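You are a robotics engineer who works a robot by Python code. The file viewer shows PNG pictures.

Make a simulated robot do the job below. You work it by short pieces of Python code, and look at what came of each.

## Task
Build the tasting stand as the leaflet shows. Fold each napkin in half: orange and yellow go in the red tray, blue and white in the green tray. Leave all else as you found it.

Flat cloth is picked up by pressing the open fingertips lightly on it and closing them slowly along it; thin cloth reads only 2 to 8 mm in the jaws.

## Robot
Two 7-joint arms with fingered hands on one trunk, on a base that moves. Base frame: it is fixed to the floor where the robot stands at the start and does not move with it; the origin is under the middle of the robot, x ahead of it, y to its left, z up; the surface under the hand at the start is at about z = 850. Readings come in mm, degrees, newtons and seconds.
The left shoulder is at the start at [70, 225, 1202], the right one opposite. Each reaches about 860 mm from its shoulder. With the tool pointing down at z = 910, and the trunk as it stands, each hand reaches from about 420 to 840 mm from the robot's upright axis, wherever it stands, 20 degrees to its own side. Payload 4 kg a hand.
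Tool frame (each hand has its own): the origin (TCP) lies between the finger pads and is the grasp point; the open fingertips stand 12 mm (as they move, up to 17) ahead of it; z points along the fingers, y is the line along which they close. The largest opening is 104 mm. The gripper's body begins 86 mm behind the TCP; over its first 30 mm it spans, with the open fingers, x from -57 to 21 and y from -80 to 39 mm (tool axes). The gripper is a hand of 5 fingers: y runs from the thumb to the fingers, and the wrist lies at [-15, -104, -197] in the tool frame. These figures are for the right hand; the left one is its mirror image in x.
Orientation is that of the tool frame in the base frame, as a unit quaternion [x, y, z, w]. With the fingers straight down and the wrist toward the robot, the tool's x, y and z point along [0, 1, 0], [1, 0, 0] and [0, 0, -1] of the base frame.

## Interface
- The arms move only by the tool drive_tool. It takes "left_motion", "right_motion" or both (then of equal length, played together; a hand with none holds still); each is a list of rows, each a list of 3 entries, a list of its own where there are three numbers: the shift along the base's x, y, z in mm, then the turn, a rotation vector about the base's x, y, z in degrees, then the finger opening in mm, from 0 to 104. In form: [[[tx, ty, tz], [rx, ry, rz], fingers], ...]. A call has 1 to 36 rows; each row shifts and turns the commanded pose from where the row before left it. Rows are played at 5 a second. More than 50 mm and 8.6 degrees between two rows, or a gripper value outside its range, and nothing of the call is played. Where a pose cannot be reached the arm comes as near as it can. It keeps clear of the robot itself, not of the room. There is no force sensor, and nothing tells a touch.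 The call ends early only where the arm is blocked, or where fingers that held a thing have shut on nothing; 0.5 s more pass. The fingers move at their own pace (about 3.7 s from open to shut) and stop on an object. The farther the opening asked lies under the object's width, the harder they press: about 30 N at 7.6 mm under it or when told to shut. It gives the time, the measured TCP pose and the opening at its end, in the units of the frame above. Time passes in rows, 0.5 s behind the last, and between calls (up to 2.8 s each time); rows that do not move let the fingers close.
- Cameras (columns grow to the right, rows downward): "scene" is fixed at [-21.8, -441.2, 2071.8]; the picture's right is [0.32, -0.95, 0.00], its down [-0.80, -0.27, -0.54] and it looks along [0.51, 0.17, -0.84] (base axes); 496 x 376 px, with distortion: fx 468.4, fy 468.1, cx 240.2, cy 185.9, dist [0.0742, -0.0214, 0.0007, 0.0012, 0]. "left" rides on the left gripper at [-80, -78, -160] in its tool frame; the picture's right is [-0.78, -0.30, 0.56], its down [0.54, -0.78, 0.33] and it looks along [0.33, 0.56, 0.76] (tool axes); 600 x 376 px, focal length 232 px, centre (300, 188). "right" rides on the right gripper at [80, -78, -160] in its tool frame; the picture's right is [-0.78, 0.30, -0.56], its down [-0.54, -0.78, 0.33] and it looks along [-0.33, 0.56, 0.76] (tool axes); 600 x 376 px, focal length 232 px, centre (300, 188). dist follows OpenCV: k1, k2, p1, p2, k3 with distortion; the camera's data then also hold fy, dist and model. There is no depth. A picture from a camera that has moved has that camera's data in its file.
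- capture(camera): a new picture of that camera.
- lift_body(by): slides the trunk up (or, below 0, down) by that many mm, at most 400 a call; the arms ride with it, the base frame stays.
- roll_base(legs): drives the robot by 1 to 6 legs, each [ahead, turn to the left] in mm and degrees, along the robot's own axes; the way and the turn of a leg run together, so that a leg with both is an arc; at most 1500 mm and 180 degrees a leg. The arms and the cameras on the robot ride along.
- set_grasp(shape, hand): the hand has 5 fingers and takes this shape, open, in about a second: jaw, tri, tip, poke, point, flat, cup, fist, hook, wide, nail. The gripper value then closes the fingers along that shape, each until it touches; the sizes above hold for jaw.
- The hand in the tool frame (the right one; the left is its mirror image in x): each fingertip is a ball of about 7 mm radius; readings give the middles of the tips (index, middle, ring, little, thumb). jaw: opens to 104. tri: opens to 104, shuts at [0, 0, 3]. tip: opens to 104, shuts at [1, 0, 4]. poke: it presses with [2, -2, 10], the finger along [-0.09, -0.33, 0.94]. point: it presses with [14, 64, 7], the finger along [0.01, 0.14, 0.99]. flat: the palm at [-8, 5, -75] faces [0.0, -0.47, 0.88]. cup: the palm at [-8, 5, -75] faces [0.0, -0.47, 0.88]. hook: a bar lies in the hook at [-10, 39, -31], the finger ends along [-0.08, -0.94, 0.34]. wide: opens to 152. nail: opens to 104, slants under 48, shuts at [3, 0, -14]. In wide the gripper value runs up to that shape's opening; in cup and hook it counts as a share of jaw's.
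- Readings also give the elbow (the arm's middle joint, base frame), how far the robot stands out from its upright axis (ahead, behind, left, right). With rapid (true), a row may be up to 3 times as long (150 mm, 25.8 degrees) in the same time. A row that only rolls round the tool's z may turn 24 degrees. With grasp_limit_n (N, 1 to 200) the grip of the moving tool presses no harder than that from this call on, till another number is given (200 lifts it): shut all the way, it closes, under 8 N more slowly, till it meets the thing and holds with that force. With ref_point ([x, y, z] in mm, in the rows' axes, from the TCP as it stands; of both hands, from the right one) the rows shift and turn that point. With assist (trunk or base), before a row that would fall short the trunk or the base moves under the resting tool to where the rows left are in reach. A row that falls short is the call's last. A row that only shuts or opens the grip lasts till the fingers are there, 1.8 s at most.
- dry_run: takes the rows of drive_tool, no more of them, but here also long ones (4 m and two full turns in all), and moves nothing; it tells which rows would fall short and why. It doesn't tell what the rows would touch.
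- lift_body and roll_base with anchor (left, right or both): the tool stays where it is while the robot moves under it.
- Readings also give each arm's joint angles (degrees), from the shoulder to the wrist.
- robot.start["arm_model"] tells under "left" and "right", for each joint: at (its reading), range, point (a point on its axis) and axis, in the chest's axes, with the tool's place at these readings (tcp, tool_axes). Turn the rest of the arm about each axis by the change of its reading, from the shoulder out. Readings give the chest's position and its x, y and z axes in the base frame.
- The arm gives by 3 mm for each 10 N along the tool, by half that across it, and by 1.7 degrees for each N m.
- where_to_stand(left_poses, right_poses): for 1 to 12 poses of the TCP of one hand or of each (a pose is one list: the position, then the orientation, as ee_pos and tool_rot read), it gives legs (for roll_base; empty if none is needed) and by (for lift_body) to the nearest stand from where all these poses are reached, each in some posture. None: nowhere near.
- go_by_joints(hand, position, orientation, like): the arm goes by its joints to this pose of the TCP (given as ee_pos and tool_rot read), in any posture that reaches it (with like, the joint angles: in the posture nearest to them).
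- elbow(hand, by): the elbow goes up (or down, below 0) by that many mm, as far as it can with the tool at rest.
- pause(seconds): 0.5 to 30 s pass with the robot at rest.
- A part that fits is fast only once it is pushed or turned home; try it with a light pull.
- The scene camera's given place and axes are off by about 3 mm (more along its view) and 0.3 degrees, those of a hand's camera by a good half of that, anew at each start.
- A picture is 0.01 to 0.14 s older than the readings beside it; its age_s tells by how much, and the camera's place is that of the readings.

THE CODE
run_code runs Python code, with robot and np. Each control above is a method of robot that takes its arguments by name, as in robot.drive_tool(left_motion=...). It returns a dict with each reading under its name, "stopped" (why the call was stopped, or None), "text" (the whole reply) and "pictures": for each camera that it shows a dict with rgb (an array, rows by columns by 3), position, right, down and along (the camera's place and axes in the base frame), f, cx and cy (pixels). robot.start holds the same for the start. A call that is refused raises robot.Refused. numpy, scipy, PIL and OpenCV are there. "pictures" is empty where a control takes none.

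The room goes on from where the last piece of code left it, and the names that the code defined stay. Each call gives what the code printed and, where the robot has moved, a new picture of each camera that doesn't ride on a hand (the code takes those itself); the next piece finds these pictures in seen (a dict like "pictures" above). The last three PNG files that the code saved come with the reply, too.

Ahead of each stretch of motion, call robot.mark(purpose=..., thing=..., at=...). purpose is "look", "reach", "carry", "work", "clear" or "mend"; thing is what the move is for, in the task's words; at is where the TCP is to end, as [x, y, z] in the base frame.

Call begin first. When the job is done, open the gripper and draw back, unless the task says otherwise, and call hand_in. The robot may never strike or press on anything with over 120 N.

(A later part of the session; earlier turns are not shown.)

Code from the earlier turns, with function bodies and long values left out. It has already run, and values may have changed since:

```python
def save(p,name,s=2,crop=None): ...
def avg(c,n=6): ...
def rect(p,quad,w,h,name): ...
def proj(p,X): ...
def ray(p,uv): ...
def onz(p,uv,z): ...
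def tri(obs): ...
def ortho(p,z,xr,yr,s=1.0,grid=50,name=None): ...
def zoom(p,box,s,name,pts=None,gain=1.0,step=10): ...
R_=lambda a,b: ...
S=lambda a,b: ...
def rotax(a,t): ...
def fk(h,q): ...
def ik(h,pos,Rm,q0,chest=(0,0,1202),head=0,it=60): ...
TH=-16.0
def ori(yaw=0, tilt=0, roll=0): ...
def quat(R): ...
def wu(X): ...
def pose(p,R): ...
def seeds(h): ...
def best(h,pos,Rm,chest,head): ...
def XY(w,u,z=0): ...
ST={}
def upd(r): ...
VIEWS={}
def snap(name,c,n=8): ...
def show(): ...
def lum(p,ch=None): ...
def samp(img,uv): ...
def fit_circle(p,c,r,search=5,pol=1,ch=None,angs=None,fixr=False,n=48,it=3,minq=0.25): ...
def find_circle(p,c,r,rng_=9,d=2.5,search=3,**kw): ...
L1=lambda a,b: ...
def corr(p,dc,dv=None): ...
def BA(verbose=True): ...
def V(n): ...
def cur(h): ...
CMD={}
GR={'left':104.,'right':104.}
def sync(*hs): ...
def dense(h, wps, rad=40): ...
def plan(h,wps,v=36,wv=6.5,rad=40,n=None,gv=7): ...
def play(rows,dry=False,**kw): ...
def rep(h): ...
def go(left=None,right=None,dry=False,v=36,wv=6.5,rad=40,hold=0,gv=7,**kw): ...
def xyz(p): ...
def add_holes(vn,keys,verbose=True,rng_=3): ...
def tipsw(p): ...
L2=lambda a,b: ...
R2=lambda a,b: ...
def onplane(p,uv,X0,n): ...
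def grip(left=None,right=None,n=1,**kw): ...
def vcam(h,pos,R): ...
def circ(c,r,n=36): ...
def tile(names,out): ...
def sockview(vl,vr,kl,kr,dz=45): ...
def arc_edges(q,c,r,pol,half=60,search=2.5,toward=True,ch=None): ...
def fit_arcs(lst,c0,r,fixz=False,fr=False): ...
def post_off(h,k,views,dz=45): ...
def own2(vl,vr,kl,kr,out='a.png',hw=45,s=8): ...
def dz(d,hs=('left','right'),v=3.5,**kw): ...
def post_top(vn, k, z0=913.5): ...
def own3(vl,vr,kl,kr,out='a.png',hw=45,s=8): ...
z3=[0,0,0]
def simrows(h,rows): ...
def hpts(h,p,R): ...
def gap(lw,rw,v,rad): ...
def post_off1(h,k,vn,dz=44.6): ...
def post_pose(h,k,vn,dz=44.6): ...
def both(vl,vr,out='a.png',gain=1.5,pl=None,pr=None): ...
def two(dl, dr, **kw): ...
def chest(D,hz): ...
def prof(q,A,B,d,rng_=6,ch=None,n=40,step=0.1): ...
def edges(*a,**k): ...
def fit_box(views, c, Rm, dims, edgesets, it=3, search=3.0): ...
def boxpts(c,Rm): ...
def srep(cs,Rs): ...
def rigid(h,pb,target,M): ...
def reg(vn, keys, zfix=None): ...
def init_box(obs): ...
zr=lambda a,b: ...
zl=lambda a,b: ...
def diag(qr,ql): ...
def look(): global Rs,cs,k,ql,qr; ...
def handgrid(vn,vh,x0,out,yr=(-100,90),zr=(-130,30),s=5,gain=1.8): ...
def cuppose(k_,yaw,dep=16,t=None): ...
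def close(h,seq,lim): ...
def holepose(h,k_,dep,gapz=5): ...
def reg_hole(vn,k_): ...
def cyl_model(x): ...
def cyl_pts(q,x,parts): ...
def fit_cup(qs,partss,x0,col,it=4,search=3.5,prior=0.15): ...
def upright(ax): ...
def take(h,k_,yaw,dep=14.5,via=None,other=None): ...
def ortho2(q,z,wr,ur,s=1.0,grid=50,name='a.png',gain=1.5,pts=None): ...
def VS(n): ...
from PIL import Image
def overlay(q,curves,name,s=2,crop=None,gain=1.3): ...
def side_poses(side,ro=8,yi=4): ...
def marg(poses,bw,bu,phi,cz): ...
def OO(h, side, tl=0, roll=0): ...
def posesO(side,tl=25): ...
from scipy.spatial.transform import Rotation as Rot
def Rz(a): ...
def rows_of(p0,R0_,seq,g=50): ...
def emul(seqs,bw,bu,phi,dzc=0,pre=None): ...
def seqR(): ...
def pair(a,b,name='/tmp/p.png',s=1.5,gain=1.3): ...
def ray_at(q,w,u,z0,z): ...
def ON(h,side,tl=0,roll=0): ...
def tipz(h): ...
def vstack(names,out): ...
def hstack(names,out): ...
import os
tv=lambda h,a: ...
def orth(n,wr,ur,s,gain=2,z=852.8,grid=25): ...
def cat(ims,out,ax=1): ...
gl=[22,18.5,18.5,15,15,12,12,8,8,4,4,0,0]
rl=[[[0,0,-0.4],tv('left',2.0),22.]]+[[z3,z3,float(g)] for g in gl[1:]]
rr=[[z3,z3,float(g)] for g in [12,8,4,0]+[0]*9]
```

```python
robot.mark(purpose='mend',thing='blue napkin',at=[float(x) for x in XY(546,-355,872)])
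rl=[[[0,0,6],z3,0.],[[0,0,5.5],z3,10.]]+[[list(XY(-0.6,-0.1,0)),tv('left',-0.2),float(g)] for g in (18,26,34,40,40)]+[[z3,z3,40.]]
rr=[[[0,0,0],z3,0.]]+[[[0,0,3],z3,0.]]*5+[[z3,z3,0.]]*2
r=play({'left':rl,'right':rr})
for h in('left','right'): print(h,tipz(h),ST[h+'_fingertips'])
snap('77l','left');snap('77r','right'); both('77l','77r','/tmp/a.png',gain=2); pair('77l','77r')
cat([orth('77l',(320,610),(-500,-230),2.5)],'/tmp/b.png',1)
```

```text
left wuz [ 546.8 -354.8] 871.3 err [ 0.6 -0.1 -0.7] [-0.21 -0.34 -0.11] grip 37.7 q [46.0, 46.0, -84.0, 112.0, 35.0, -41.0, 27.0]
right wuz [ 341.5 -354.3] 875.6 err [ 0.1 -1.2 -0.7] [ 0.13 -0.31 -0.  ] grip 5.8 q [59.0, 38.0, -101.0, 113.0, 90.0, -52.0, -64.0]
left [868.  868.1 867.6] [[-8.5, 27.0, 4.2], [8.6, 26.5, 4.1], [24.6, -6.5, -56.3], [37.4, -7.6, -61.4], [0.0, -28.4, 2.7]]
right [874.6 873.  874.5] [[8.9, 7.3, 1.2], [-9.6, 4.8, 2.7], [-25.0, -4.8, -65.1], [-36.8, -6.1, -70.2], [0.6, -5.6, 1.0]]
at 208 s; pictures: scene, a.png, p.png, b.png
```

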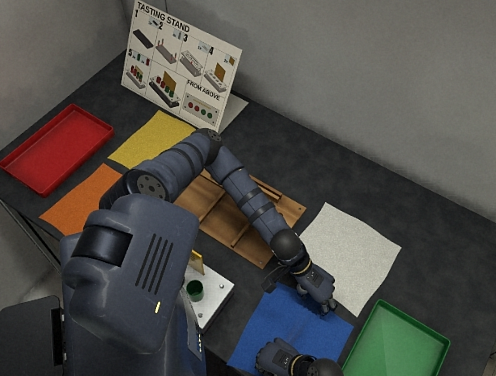

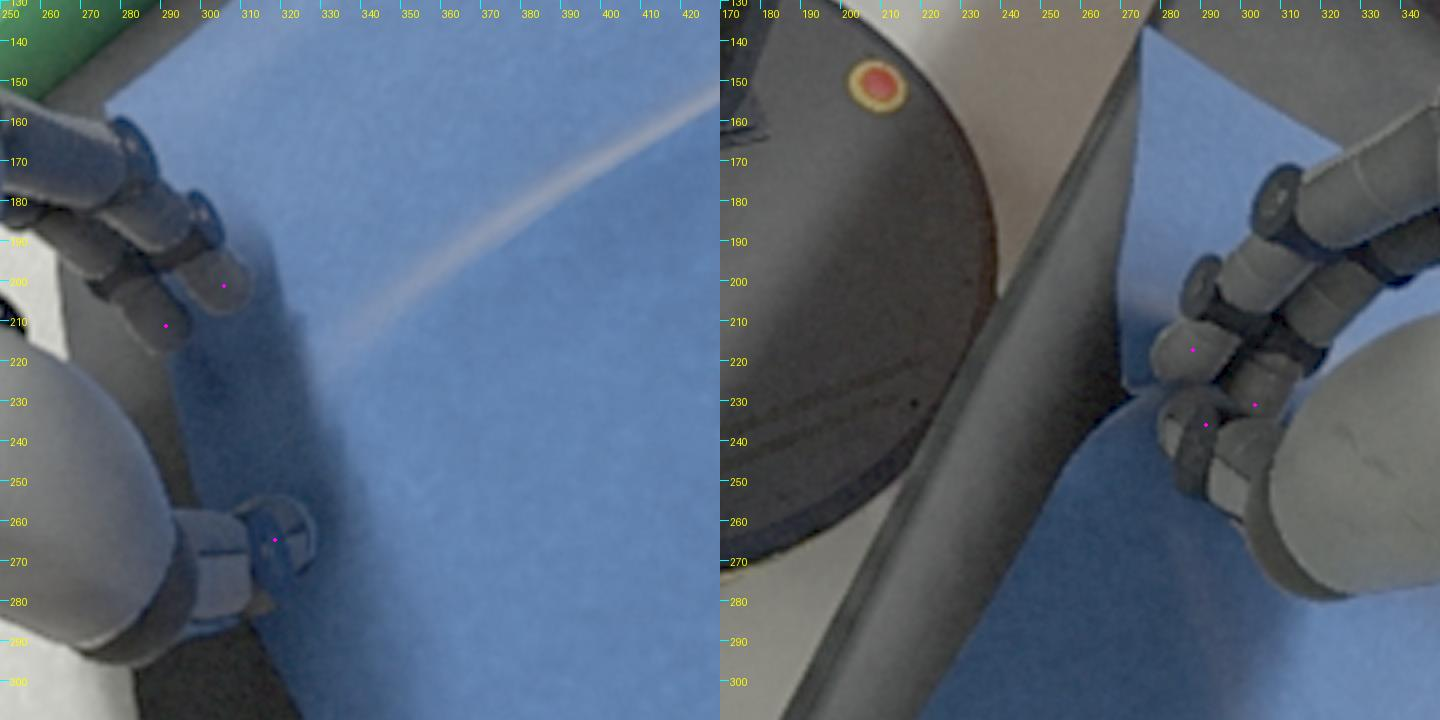

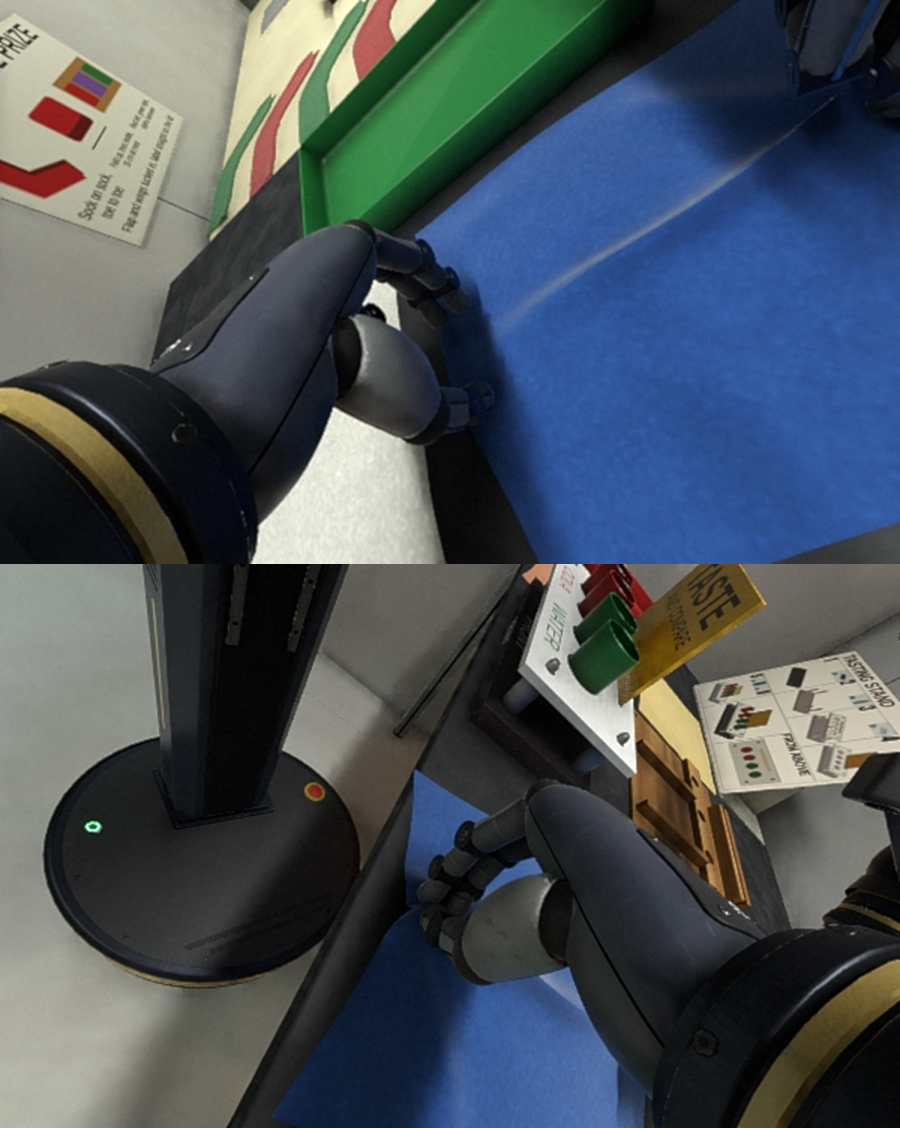

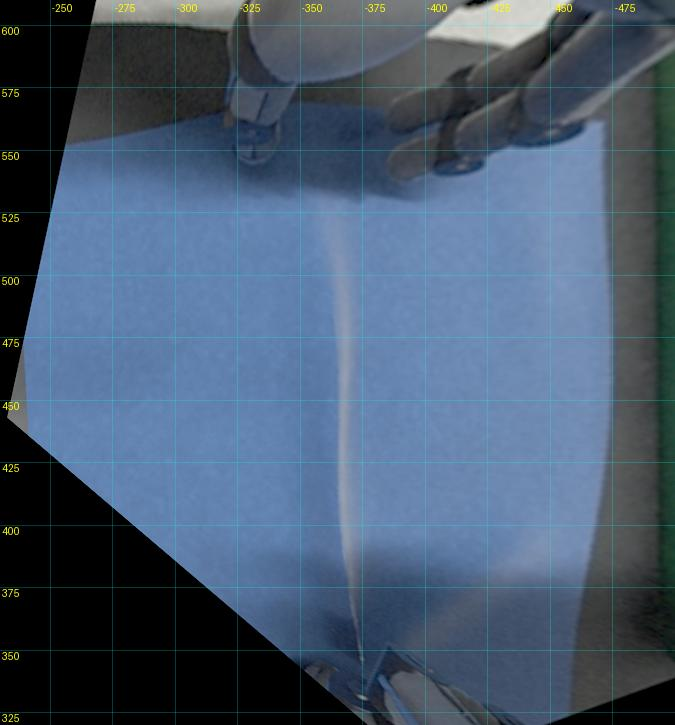

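```python
sync()
robot.mark(purpose='mend',thing='blue napkin',at=[float(x) for x in XY(540,-352.5,862.4)])
p0,R0_=CMD['left'][:2]
tgt=XY(540,-352.5,862.4); d=tgt-p0
rv=Rot.from_matrix(ori(TH-90,1.4)@R0_.T).as_rotvec(degrees=True)
rl=[[[float(d[0]),float(d[1]),float(d[2]*0.45)],[float(x) for x in rv],40.],[[0,0,float(d[2]*0.35)],z3,40.],[[0,0,float(d[2]*0.2)],z3,40.],[z3,z3,40.]]+[[z3,z3,float(g)] for g in (36,33,30,27,24,21,18)]
r=play({'left':rl})
for h in('left','right'): print(h,tipz(h),ST[h+'_fingertips'])
snap('78l','left');snap('78r','right'); both('78l','78r','/tmp/a.png',gain=2)
cat([orth('78l',(320,610),(-500,-230),2.5)],'/tmp/b.png',1)
```

```text
left wuz [ 539.2 -352.5] 862.5 err [-0.8  0.2  0.1] [0.16 0.24 0.01] grip 17.3 q [45.0, 46.0, -84.0, 111.0, 34.0, -41.0, 27.0]
left [858.8 858.6 860.2] [[-7.5, 16.6, 4.1], [9.2, 16.4, 4.2], [24.6, -6.5, -56.3], [35.6, -7.8, -61.8], [-0.4, -14.2, 2.0]]
right [874.5 873.2 874.4] [[8.9, 7.3, 1.2], [-9.0, 5.1, 2.4], [-25.0, -4.8, -65.1], [-36.8, -6.1, -70.2], [0.6, -5.6, 1.0]]
at 211 s; pictures: scene, a.png, b.png
```

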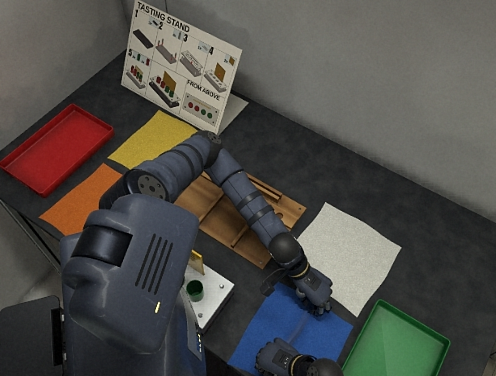

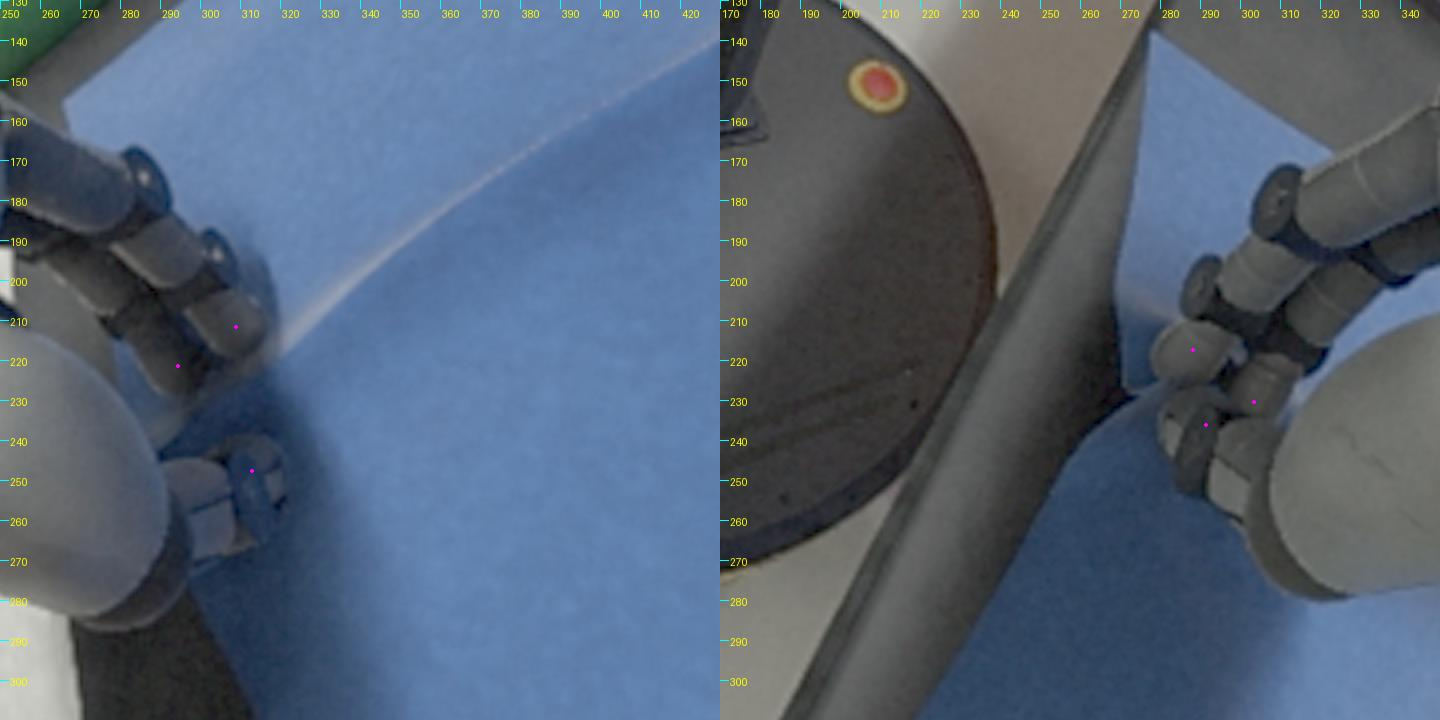

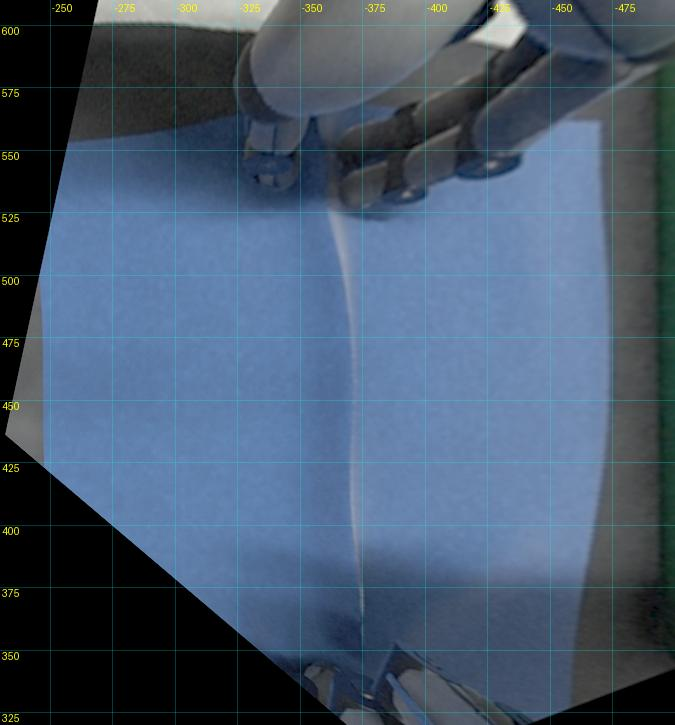

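```python
robot.mark(purpose='work',thing='blue napkin',at=[float(x) for x in XY(540,-352.5,862.4)])
rl=[[z3,z3,float(g)] for g in (15,12,8,4,0,0,0)]
r=play({'left':rl})
for h in('left','right'): print(h,tipz(h),ST[h+'_fingertips'],ST[h+'_gripper_width'])
snap('79l','left');snap('79r','right'); both('79l','79r','/tmp/a.png',gain=2)
cat([orth('79l',(320,610),(-500,-230),2.5)],'/tmp/b.png',1)
```

```text
left wuz [ 539.2 -352.5] 862.4 err [-0.8  0.2  0. ] [0.16 0.24 0.01] grip 8.2 q [45.0, 46.0, -84.0, 111.0, 34.0, -41.0, 27.0]
left [859.6 860.4 861.9] [[-8.0, 10.4, 3.1], [8.7, 8.1, 2.1], [25.1, -4.4, -64.5], [37.4, -6.2, -70.1], [-1.2, -2.6, 0.4]] 8.2
right [874.5 873.2 874.4] [[8.9, 7.3, 1.2], [-9.0, 5.1, 2.4], [-25.0, -4.8, -65.1], [-36.8, -6.1, -70.2], [0.6, -5.6, 1.0]] 5.8
at 213 s; pictures: scene, a.png, b.png
```

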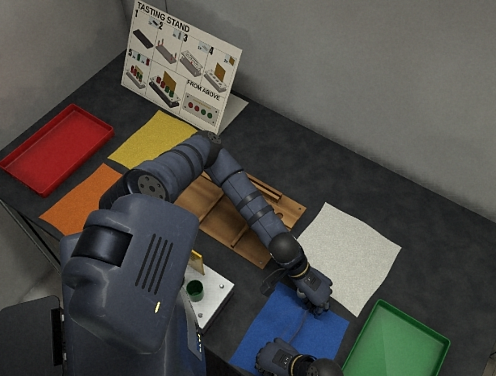

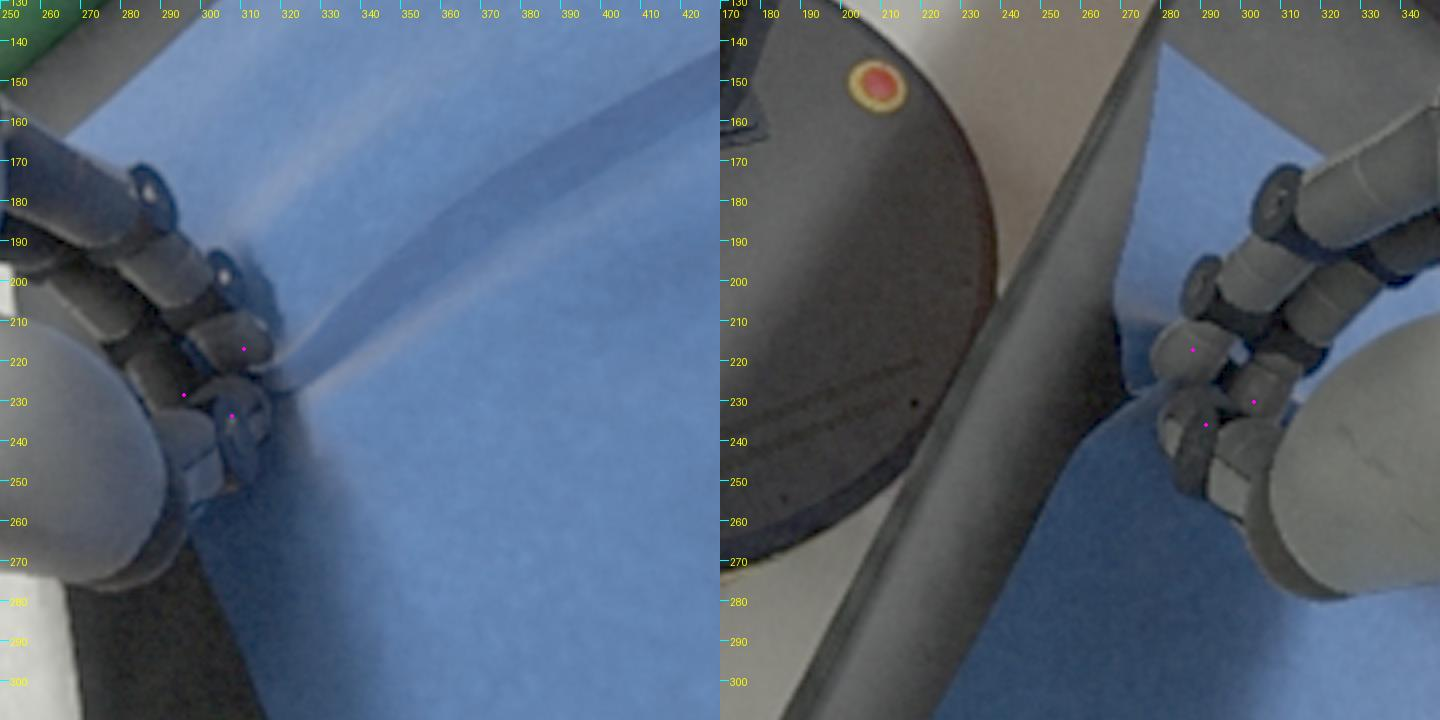

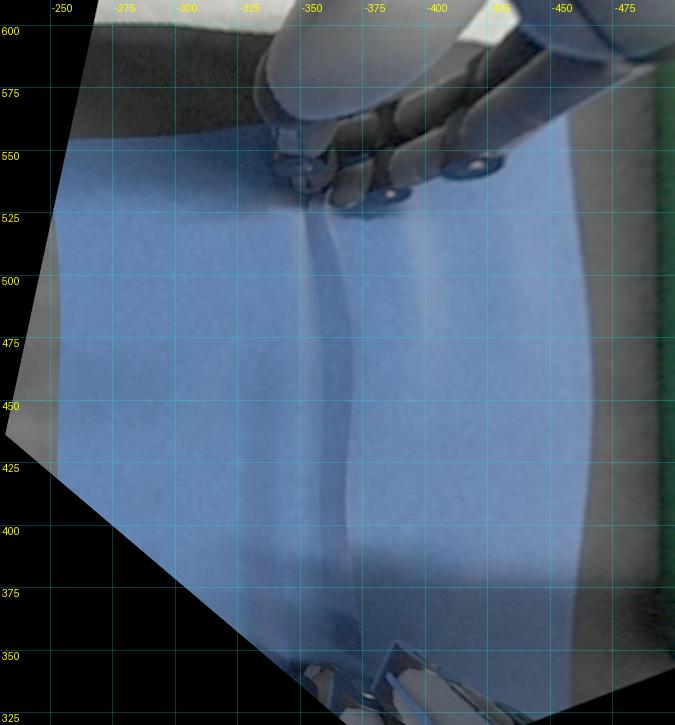

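```python
sync()
robot.mark(purpose='work',thing='blue napkin',at=[float(x) for x in XY(540,-360,1005)])
def both_rows(PL,PR,gl=0.,gr=0.):
    return {'left':rows_of(CMD['left'][0],CMD['left'][1],PL,gl),'right':rows_of(CMD['right'][0],CMD['right'][1],PR,gr)}
zs=[869,877,888,902,919,938,958,977,993,1005]
PL=[(XY(539.5,-352.5-7*(z-862)/143,z),ON('left','R')) for z in zs]
PR=[(XY(341.5,-354.3-5*max(0,z-876)/129,max(z,876)),ON('right','R')) for z in zs]
rows=both_rows(PL,PR)
r=play(rows,dry=True); print(r['text'][:60])
r=play(rows)
snap('80l','left');snap('80r','right'); pair('80l','80r')
```

```text
every row is in reach
left fingertips at the last pose, as now bent (base frame): [[409.0, -502.0, 1002.0], [427.0, -503.0, 1003.0], [445.0, -496.0, 1071.0], [457.0, -497.0, 1076.0], [420.0, -491.0, 1005.0]]
right fingertips at the last pose, as now bent (base frame): [[222.0, -430.0, 1003.0], [239.0, -437.0, 1002.0], [252.0, -452.0, 1070.0], [263.0, -456.0, 1075.0], [226.0, -444.0, 1004.0]]
every row is in reach
left fingertips at the last pose, as n
left wuz [ 539.8 -358.8] 1004.6 err [ 0.5  0.6 -0.4] [-0.16 -0.1   0.02] grip 7.8 q [59.0, 49.0, -78.0, 126.0, 50.0, -58.0, 29.0]
right wuz [ 341.7 -359.1] 1005.3 err [0.3 0.1 0.3] [-0.2   0.04  0.24] grip 5.8 q [72.0, 42.0, -92.0, 126.0, 100.0, -61.0, -53.0]
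at 216 s; pictures: scene, p.png
```

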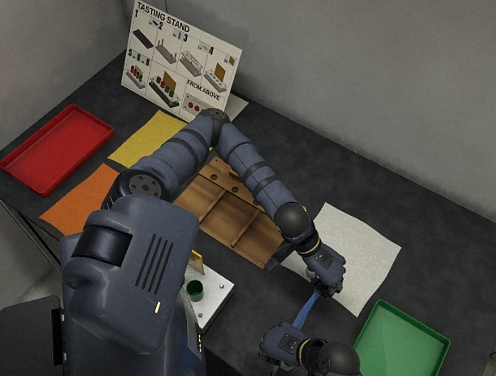

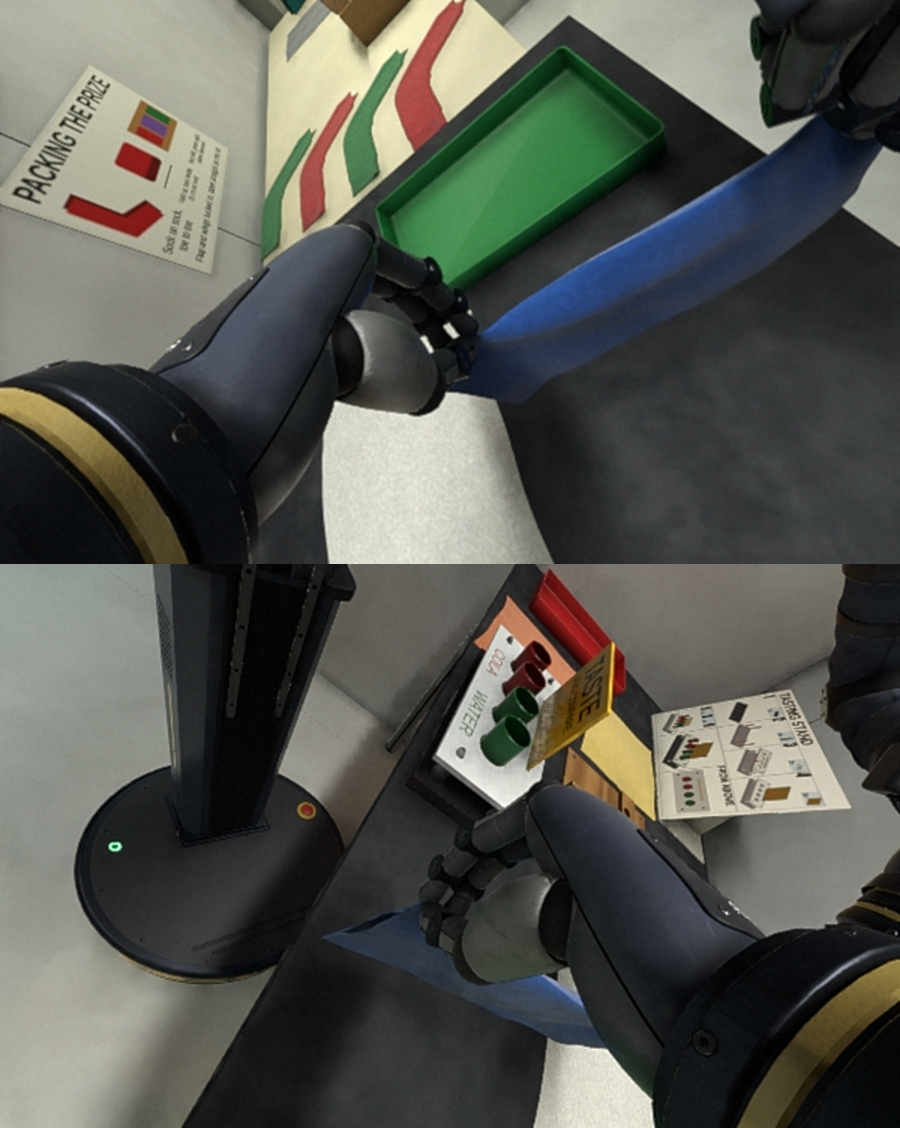

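```python
def raydir(q,uv):
    a=np.array(onz(q,np.array(uv,float),0)).ravel(); c=np.array(q['position']); d=a-c; return c,d/np.linalg.norm(d)
def on_u(q,uv,u):
    c,d=raydir(q,uv); t=(u-wu(c)[1])/wu(d)[1]; X=c+t*d; return np.round([wu(X)[0],u,X[2]],1)
zoom(V('80r'),(200,210,420,340),5,'/tmp/a.png',gain=2)
zoom(V('80l'),(290,60,600,290),4,'/tmp/b.png',gain=2)
for u in(-355,-360,-365):
    print(on_u(V('80r'),(214.7,249.3),u),on_u(V('80l'),(574,121),u),on_u(V('80l'),(350,268),u))
print(tri([(V('80r'),(214.7,249.3)),(V('80l'),(574,121))]))
```

```text
[ 334.9 -355.   766.3] [ 341.7 -355.   952.9] [ 583.4 -355.   816.1]
[ 330.5 -360.   790.3] [ 334.  -360.   938.9] [ 591.6 -360.   793.1]
[ 326.2 -365.   814.2] [ 326.2 -365.   924.9] [ 599.7 -365.   770.2]
(array([ 195.4, -443.1,  895.4]), array([-0.48, -2.11, -1.17, -0.41]))
at 216 s; pictures: a.png, b.png
```

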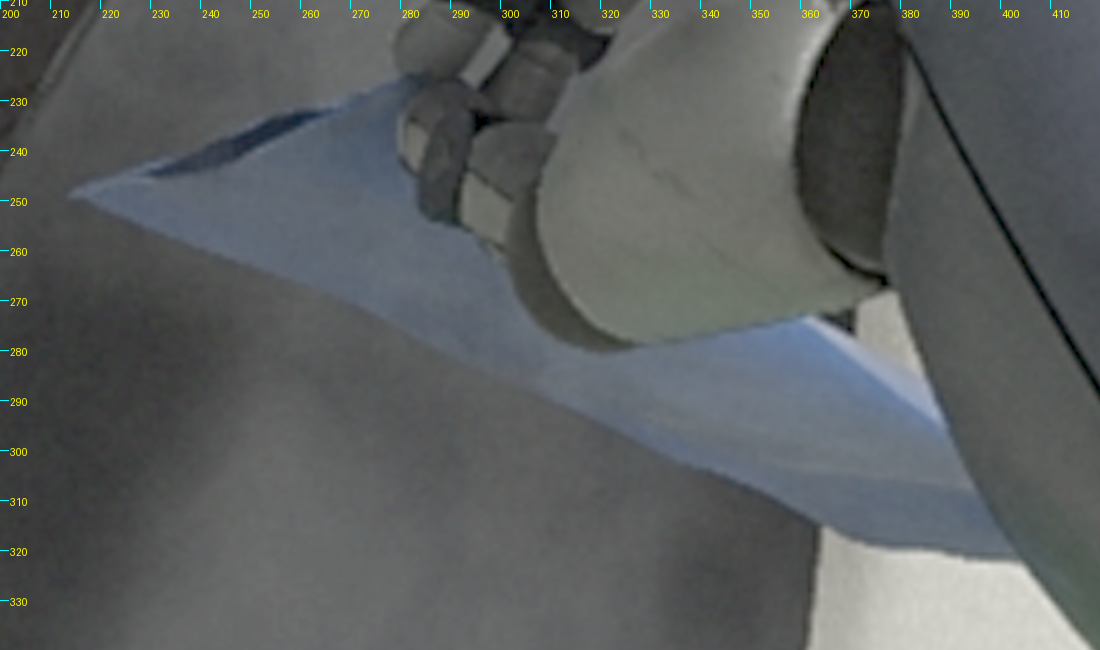

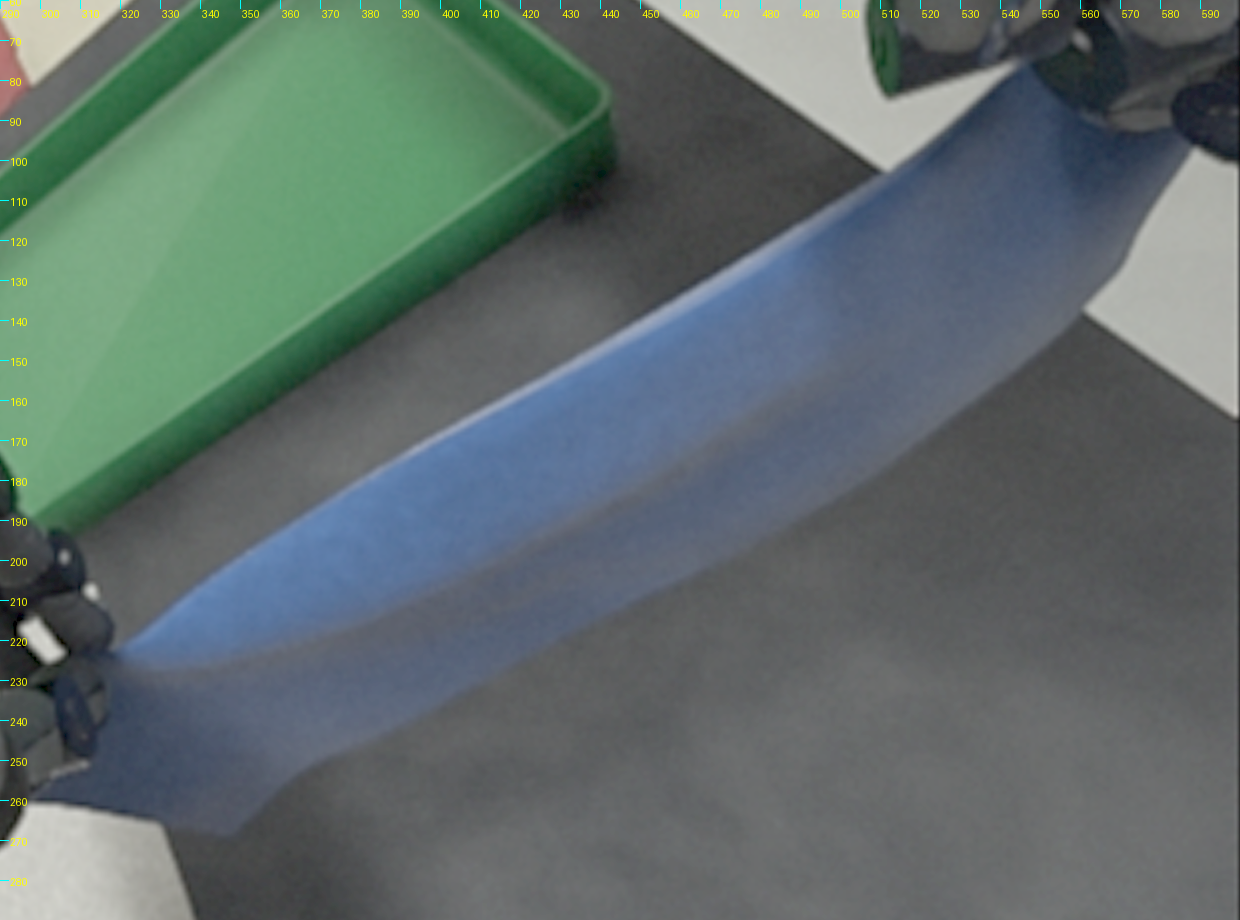

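```python
from scipy.interpolate import PchipInterpolator
def spline(keys,n=None,v=None):
    """keys: rows of [dw,u,z,tiltFar,tiltNear,speed]; returns samples one per row"""
    K=np.array(keys,float); d=np.linalg.norm(np.diff(K[:,:3],axis=0),axis=1)
    t=np.r_[0,np.cumsum(d/((K[1:,5]+K[:-1,5])/2))]
    n=int(np.ceil(t[-1])); f=PchipInterpolator(t,K[:,:5],axis=0)
    return f(np.linspace(0,t[-1],n+1)[1:])
keys=[[0,-359.3,1005,0,0,14],[8,-400,1020,4,0,34],[35,-520,1026,14,0,42],[57,-625,1016,22,0,28],[59,-654,995,24,0,14],[59,-648,975,23,0,14],[59,-622,953,20,0,20],[59,-585,922,15,0,20],[59,-555,895,10,0,17],[59,-535,881,6,0,8]]
S=spline(keys); print(len(S))
PL=[(XY(539.5+s[0],s[1],s[2]),ori(TH-90,0.9+s[3])) for s in S]
PR=[(XY(341.5+s[0],s[1],s[2]),ori(TH+90,0.9+s[4])) for s in S]
rows=both_rows(PL,PR)
r=play(rows,dry=True)
if 'every row' in r['text']:
    robot.mark(purpose='carry',thing='blue napkin',at=[float(x) for x in PL[-1][0]])
    r=play(rows)
    snap('81l','left');snap('81r','right'); pair('81l','81r')
    cat([orth('81l',(320,690),(-720,-460),2,z=858),orth('81r',(320,690),(-720,-460),2,z=858)],'/tmp/b.png',1)
```

```text
20
every row is in reach
left fingertips at the last pose, as now bent (base frame): [[418.0, -687.0, 879.0], [435.0, -688.0, 880.0], [456.0, -675.0, 946.0], [468.0, -675.0, 951.0], [428.0, -676.0, 881.0]]
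right fingertips at the last pose, as now bent (base frame): [[231.0, -615.0, 879.0], [248.0, -622.0, 878.0], [260.0, -637.0, 946.0], [272.0, -641.0, 951.0], [235.0, -630.0, 880.0]]
left wuz [ 599.3 -534. ] 880.7 err [ 1.1  0.7 -0.3] [ 0.07 -0.05  0.11] grip 7.7 q [57.0, 21.0, -83.0, 76.0, 54.0, -34.0, 10.0]
right wuz [ 400.6 -534. ] 881.6 err [0.4 1.  0.6] [-0.18  0.15  0.24] grip 5.8 q [63.0, 40.0, -91.0, 83.0, 111.0, -70.0, -97.0]
at 221 s; pictures: scene, p.png, b.png
```

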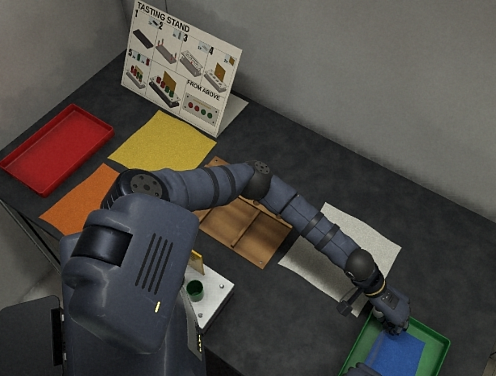

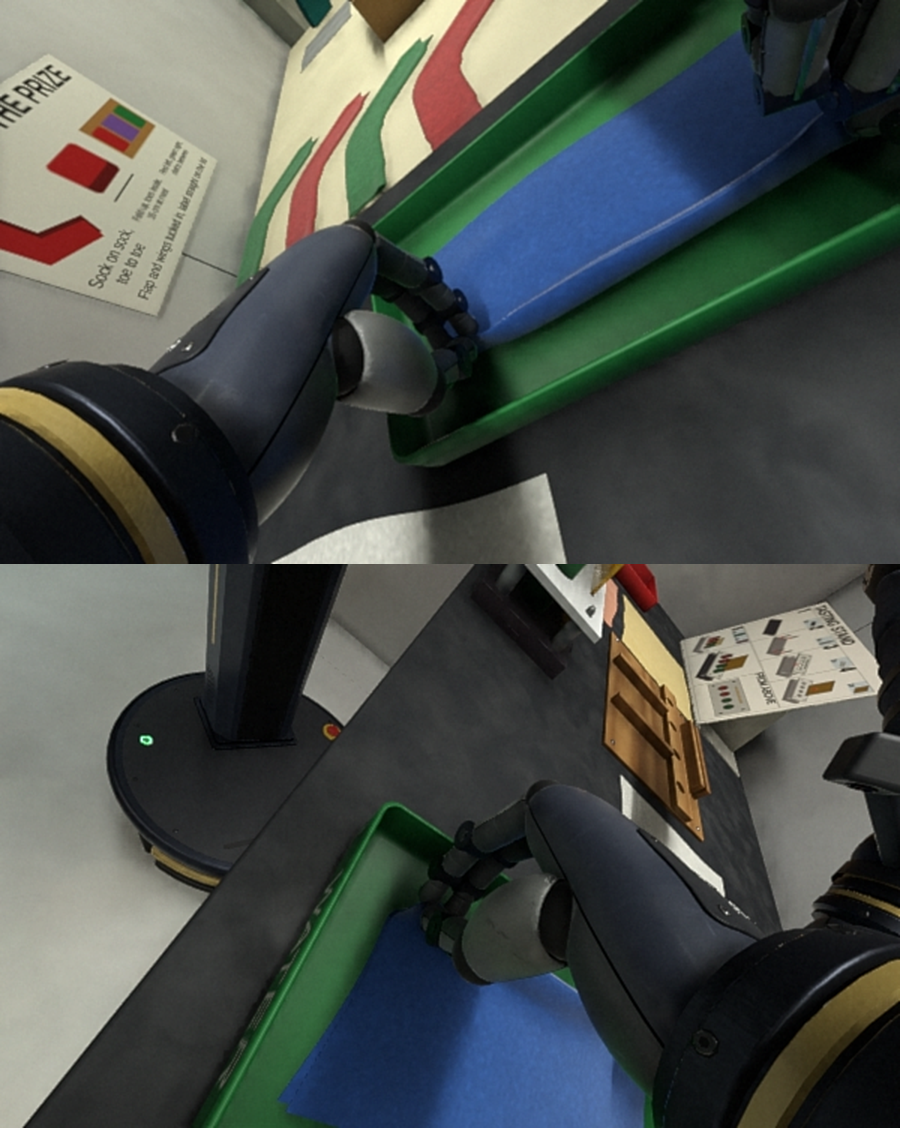

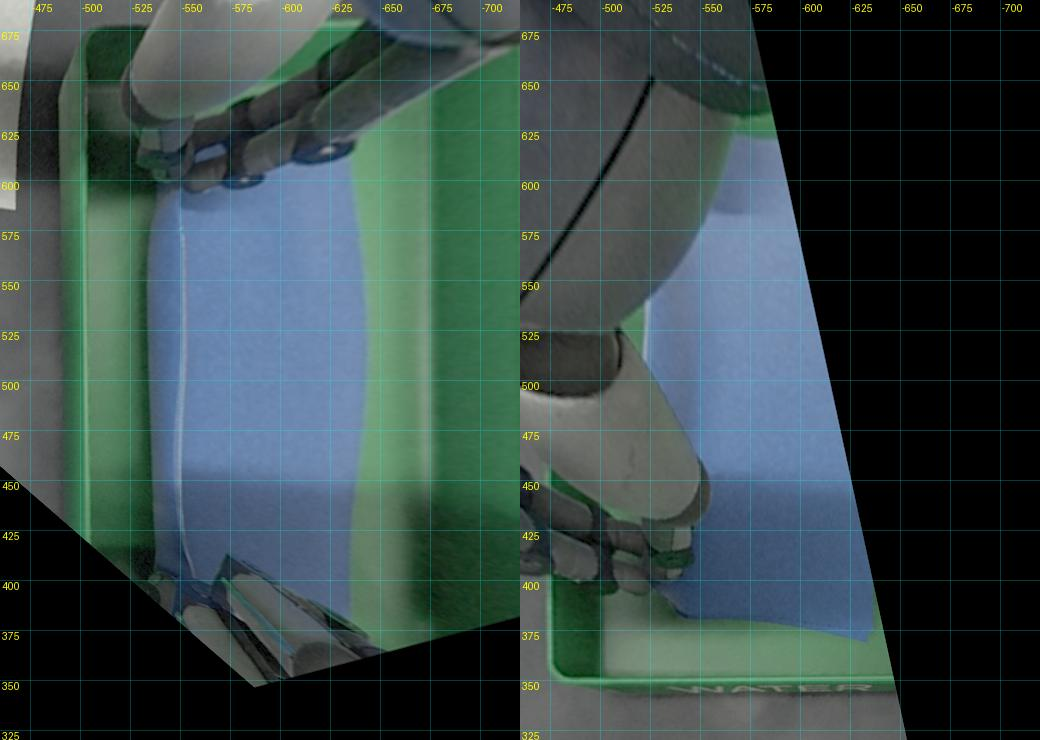

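```python
robot.mark(purpose='clear',thing='blue napkin',at=[float(x) for x in XY(600,-524,935)])
rel=[[z3,z3,12.],[z3,z3,18.],[[0,0,1],z3,21.],[list(XY(0,2,5)),z3,21.],[list(XY(0,4,16)),z3,24.],[list(XY(2,6,30)),z3,29.]]
r=play({'left':rel,'right':rel})
snap('82l','left');snap('82r','right')
WY=-2.9
Lw=[(XY(790,-385,945),ori(TH-90+WY,3),60),(XY(827,-355.5,873),ori(TH-90+WY,0.9),60)]
Rw=[(XY(585,-378,945),ori(TH+90+WY,0.9),60),(XY(622,-345,873),ori(TH+90+WY,0.9),60)]
r=go(left=Lw,right=Rw,dry=True)
if 'every row' in r['text']:
    robot.mark(purpose='reach',thing='white napkin',at=[float(x) for x in XY(827,-355.5,863)])
    r=go(left=Lw,right=Rw)
    snap('83l','left');snap('83r','right')
    cat([orth('82l',(320,690),(-720,-460),2,z=858),orth('82r',(320,690),(-720,-460),2,z=858)],'/tmp/a.png',1)
    cat([orth('83l',(560,890),(-510,-190),2,gain=1.1),orth('83r',(560,890),(-510,-190),2,gain=1.1)],'/tmp/b.png',1)
    pair('83l','83r',gain=1.1)
```

```text
left wuz [ 601.4 -522.7] 932.7 err [ 0.9  0.1 -0.3] [ 0.18 -0.06  0.23] grip 28.6 q [60.0, 26.0, -81.0, 85.0, 54.0, -40.0, 13.0]
right wuz [ 402.6 -523. ] 932.6 err [ 0.1 -0.  -0.4] [-0.2   0.04  0.24] grip 29.8 q [68.0, 42.0, -90.0, 91.0, 112.0, -72.0, -90.0]
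every row is in reach
left fingertips at the last pose, as now bent (base frame): [[682.0, -587.0, 869.0], [698.0, -593.0, 869.0], [724.0, -570.0, 928.0], [734.0, -573.0, 935.0], [705.0, -548.0, 870.0]]
right fingertips at the last pose, as now bent (base frame): [[501.0, -480.0, 870.0], [519.0, -485.0, 869.0], [524.0, -518.0, 928.0], [534.0, -523.0, 935.0], [496.0, -523.0, 870.0]]
left wuz [ 826.7 -355.3] 873.3 err [-0.3  0.3  0.3] [-0.03 -0.03  0.26] grip 58.0 q [57.0, 37.0, -70.0, 52.0, 102.0, -47.0, -57.0]
right wuz [ 621.  -344.3] 873.2 err [-0.7  1.   0.2] [-0.16  0.29  0.26] grip 58.5 q [64.0, -10.0, -90.0, 38.0, 109.0, -69.0, -90.0]
at 226 s; pictures: scene, a.png, b.png, p.png
```

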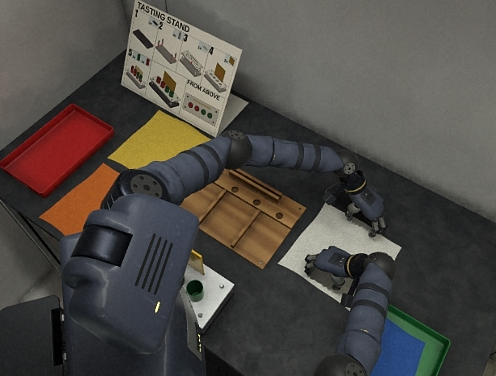

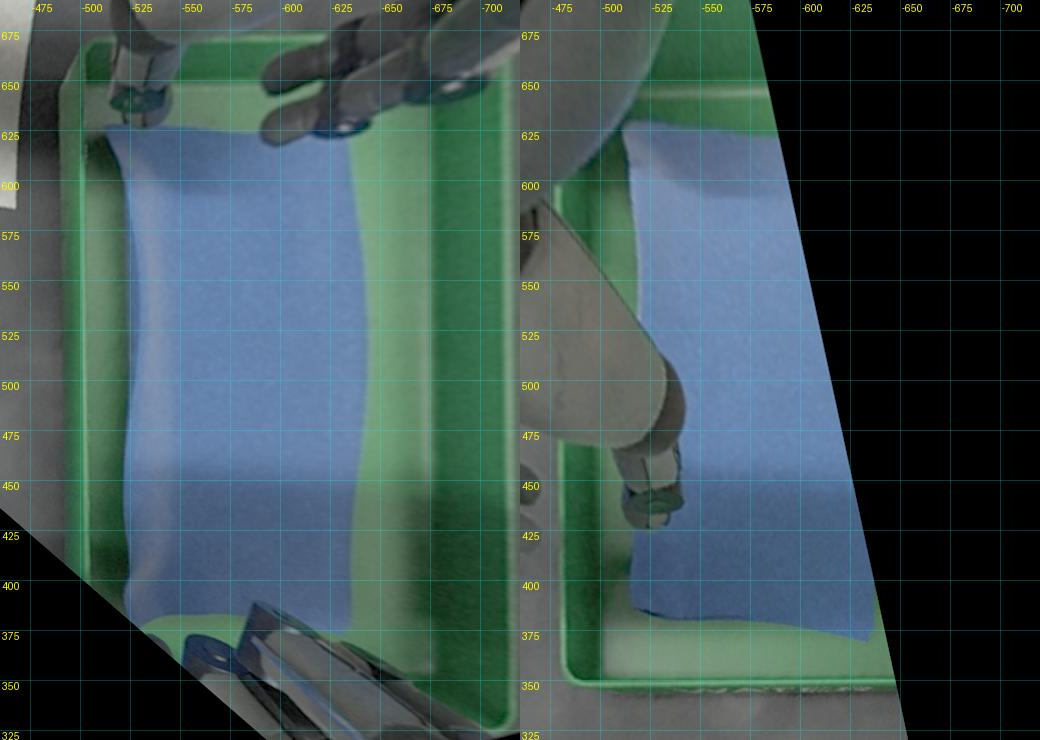

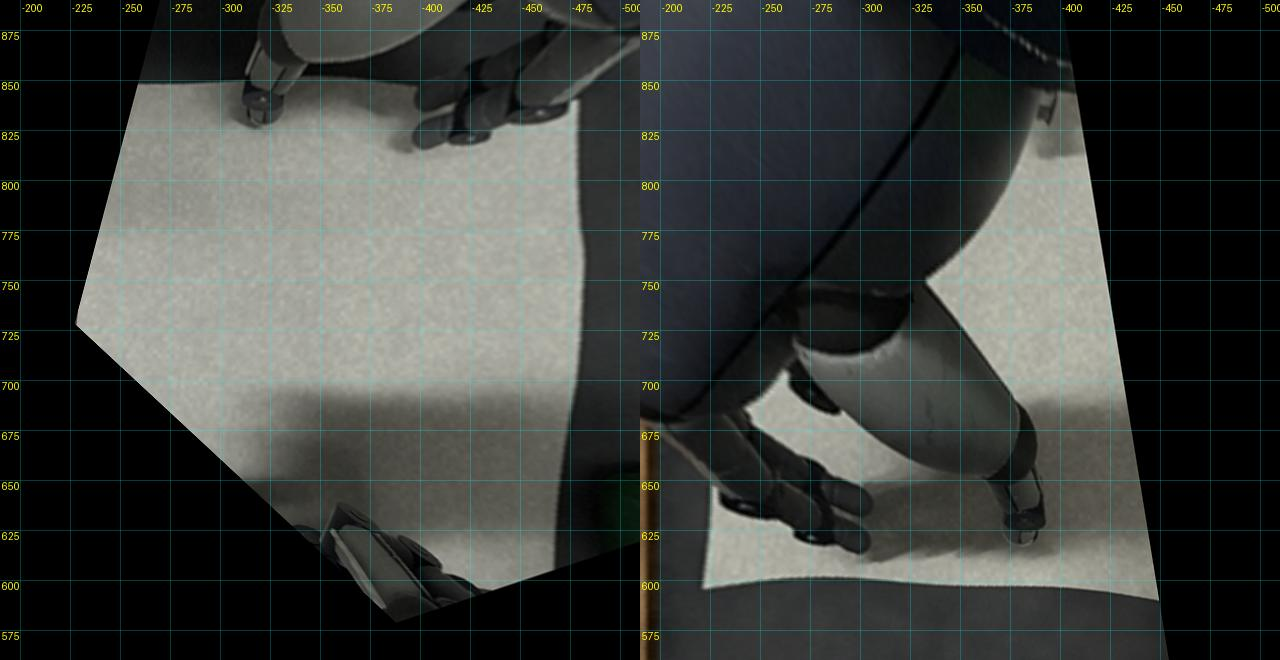

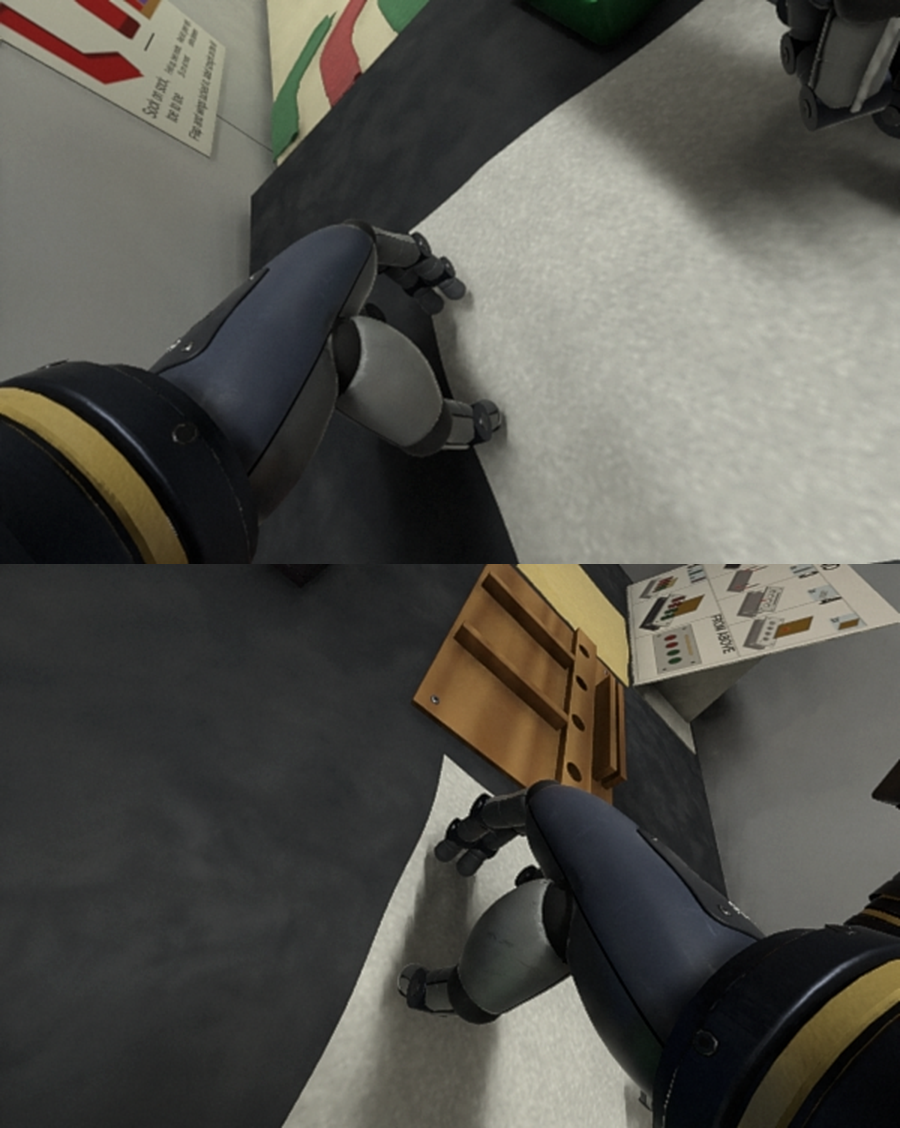

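```python
D=[]
for n,v in VIEWS.items():
    if 'tips' in v and v['tips'] is not None:
        t=np.array(v['tips'])
        if t.shape==(5,3) and t[2,2]<-40 and t[2,2]>-58.5 and abs(t[0,0])>6:
            D.append((v['cam'],(t[0,1]+t[1,1])/2-t[4,1]-14,t[0,2],t[1,2],t[4,2],(t[0,1]+t[1,1])/2+t[4,1]))
A=np.array([d[1:] for d in D]); 
for lo,hi in[(-10,5),(5,15),(15,25),(25,35),(35,45),(45,55),(55,65),(65,80)]:
    m=(A[:,0]>=lo)&(A[:,0]<hi)
    if m.any(): print(lo,hi,m.sum(),np.round(A[m].mean(0),1),np.round(A[m].std(0),1))
for h in('left','right'): print(h,tipz(h),ST[h+'_fingertips'],np.round(wu(np.array(ST[h+'_elbow']))),ST[h+'_elbow'][2])
```

```text
-10 5 2 [-5.8  4.1  3.8  3.8 -2. ] [0.9 0.3 1.  0.  0.7]
5 15 1 [14.9  3.6  3.8  3.  -2.9] [0. 0. 0. 0. 0.]
15 25 2 [18.8  3.9  4.4  2.2  1.3] [2.2 0.2 0.2 0.1 1. ]
25 35 7 [32.   4.   3.8  3.1 -0.7] [1.9 0.2 0.3 0.2 0.9]
35 45 9 [39.8  3.9  4.3  3.  -1.4] [2.5 0.3 0.9 0.5 1.1]
45 55 7 [51.1  4.2  4.6  3.3 -1.3] [0.8 0.4 0.2 0.2 0.2]
55 65 33 [59.1  4.1  3.9  3.  -0.7] [2.1 0.4 0.5 0.3 0.4]
left [869.6 869.9 869.5] [[-9.3, 36.5, 4.3], [7.6, 36.5, 4.0], [24.8, -7.1, -55.6], [37.0, -8.4, -61.9], [0.3, -37.5, 3.2]] [655. -24.] 1166.0
right [868.9 869.5 869.6] [[9.2, 36.9, 4.8], [-7.9, 36.9, 4.1], [-25.1, -7.6, -55.4], [-35.5, -8.0, -62.0], [0.0, -38.0, 3.2]] [ 339. -486.] 1168.0
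at 226 s; pictures: none, as the robot has not moved
```

```python
sync()
robot.mark(purpose='reach',thing='white napkin',at=[float(x) for x in XY(826,-354.5,862.5)])
def descend(h,tgt,R,g,fr=(0.5,0.32,0.18)):
    p0,R0_=CMD[h][:2]; d=tgt-p0
    rv=Rot.from_matrix(R@R0_.T).as_rotvec(degrees=True)
    return [[[float(d[0]) if i==0 else 0.,float(d[1]) if i==0 else 0.,float(d[2]*f)],[float(x) for x in rv] if i==0 else z3,g] for i,f in enumerate(fr)]
r=play({'left':descend('left',XY(826,-354.5,862.5),ori(TH-90+WY,1.0),60.),'right':descend('right',XY(622,-344.5,862.5),ori(TH+90+WY,1.0),60.)})
for h in('left','right'): print(h,tipz(h),ST[h+'_fingertips'])
snap('84l','left');snap('84r','right'); both('84l','84r','/tmp/a.png',gain=1.2)
```

```text
left wuz [ 826.8 -354.6] 862.6 err [ 0.7 -0.4  0.1] [ 0.17 -0.08 -0.33] grip 58.1 q [56.0, 35.0, -69.0, 49.0, 103.0, -47.0, -59.0]
right wuz [ 622.9 -344.2] 863.4 err [1.  0.  0.9] [ 0.17  0.03 -0.33] grip 59.0 q [62.0, -11.0, -89.0, 34.0, 110.0, -69.0, -93.0]
left [858.8 859.1 858.9] [[-9.3, 36.5, 4.3], [7.6, 36.5, 4.0], [24.8, -7.1, -55.6], [37.0, -8.4, -61.9], [0.3, -37.5, 3.2]]
right [859.4 860.  859.4] [[9.2, 36.9, 4.8], [-7.9, 36.9, 4.1], [-25.1, -7.6, -55.4], [-35.5, -8.0, -62.0], [0.0, -38.0, 3.2]]
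at 227 s; pictures: scene, a.png
```

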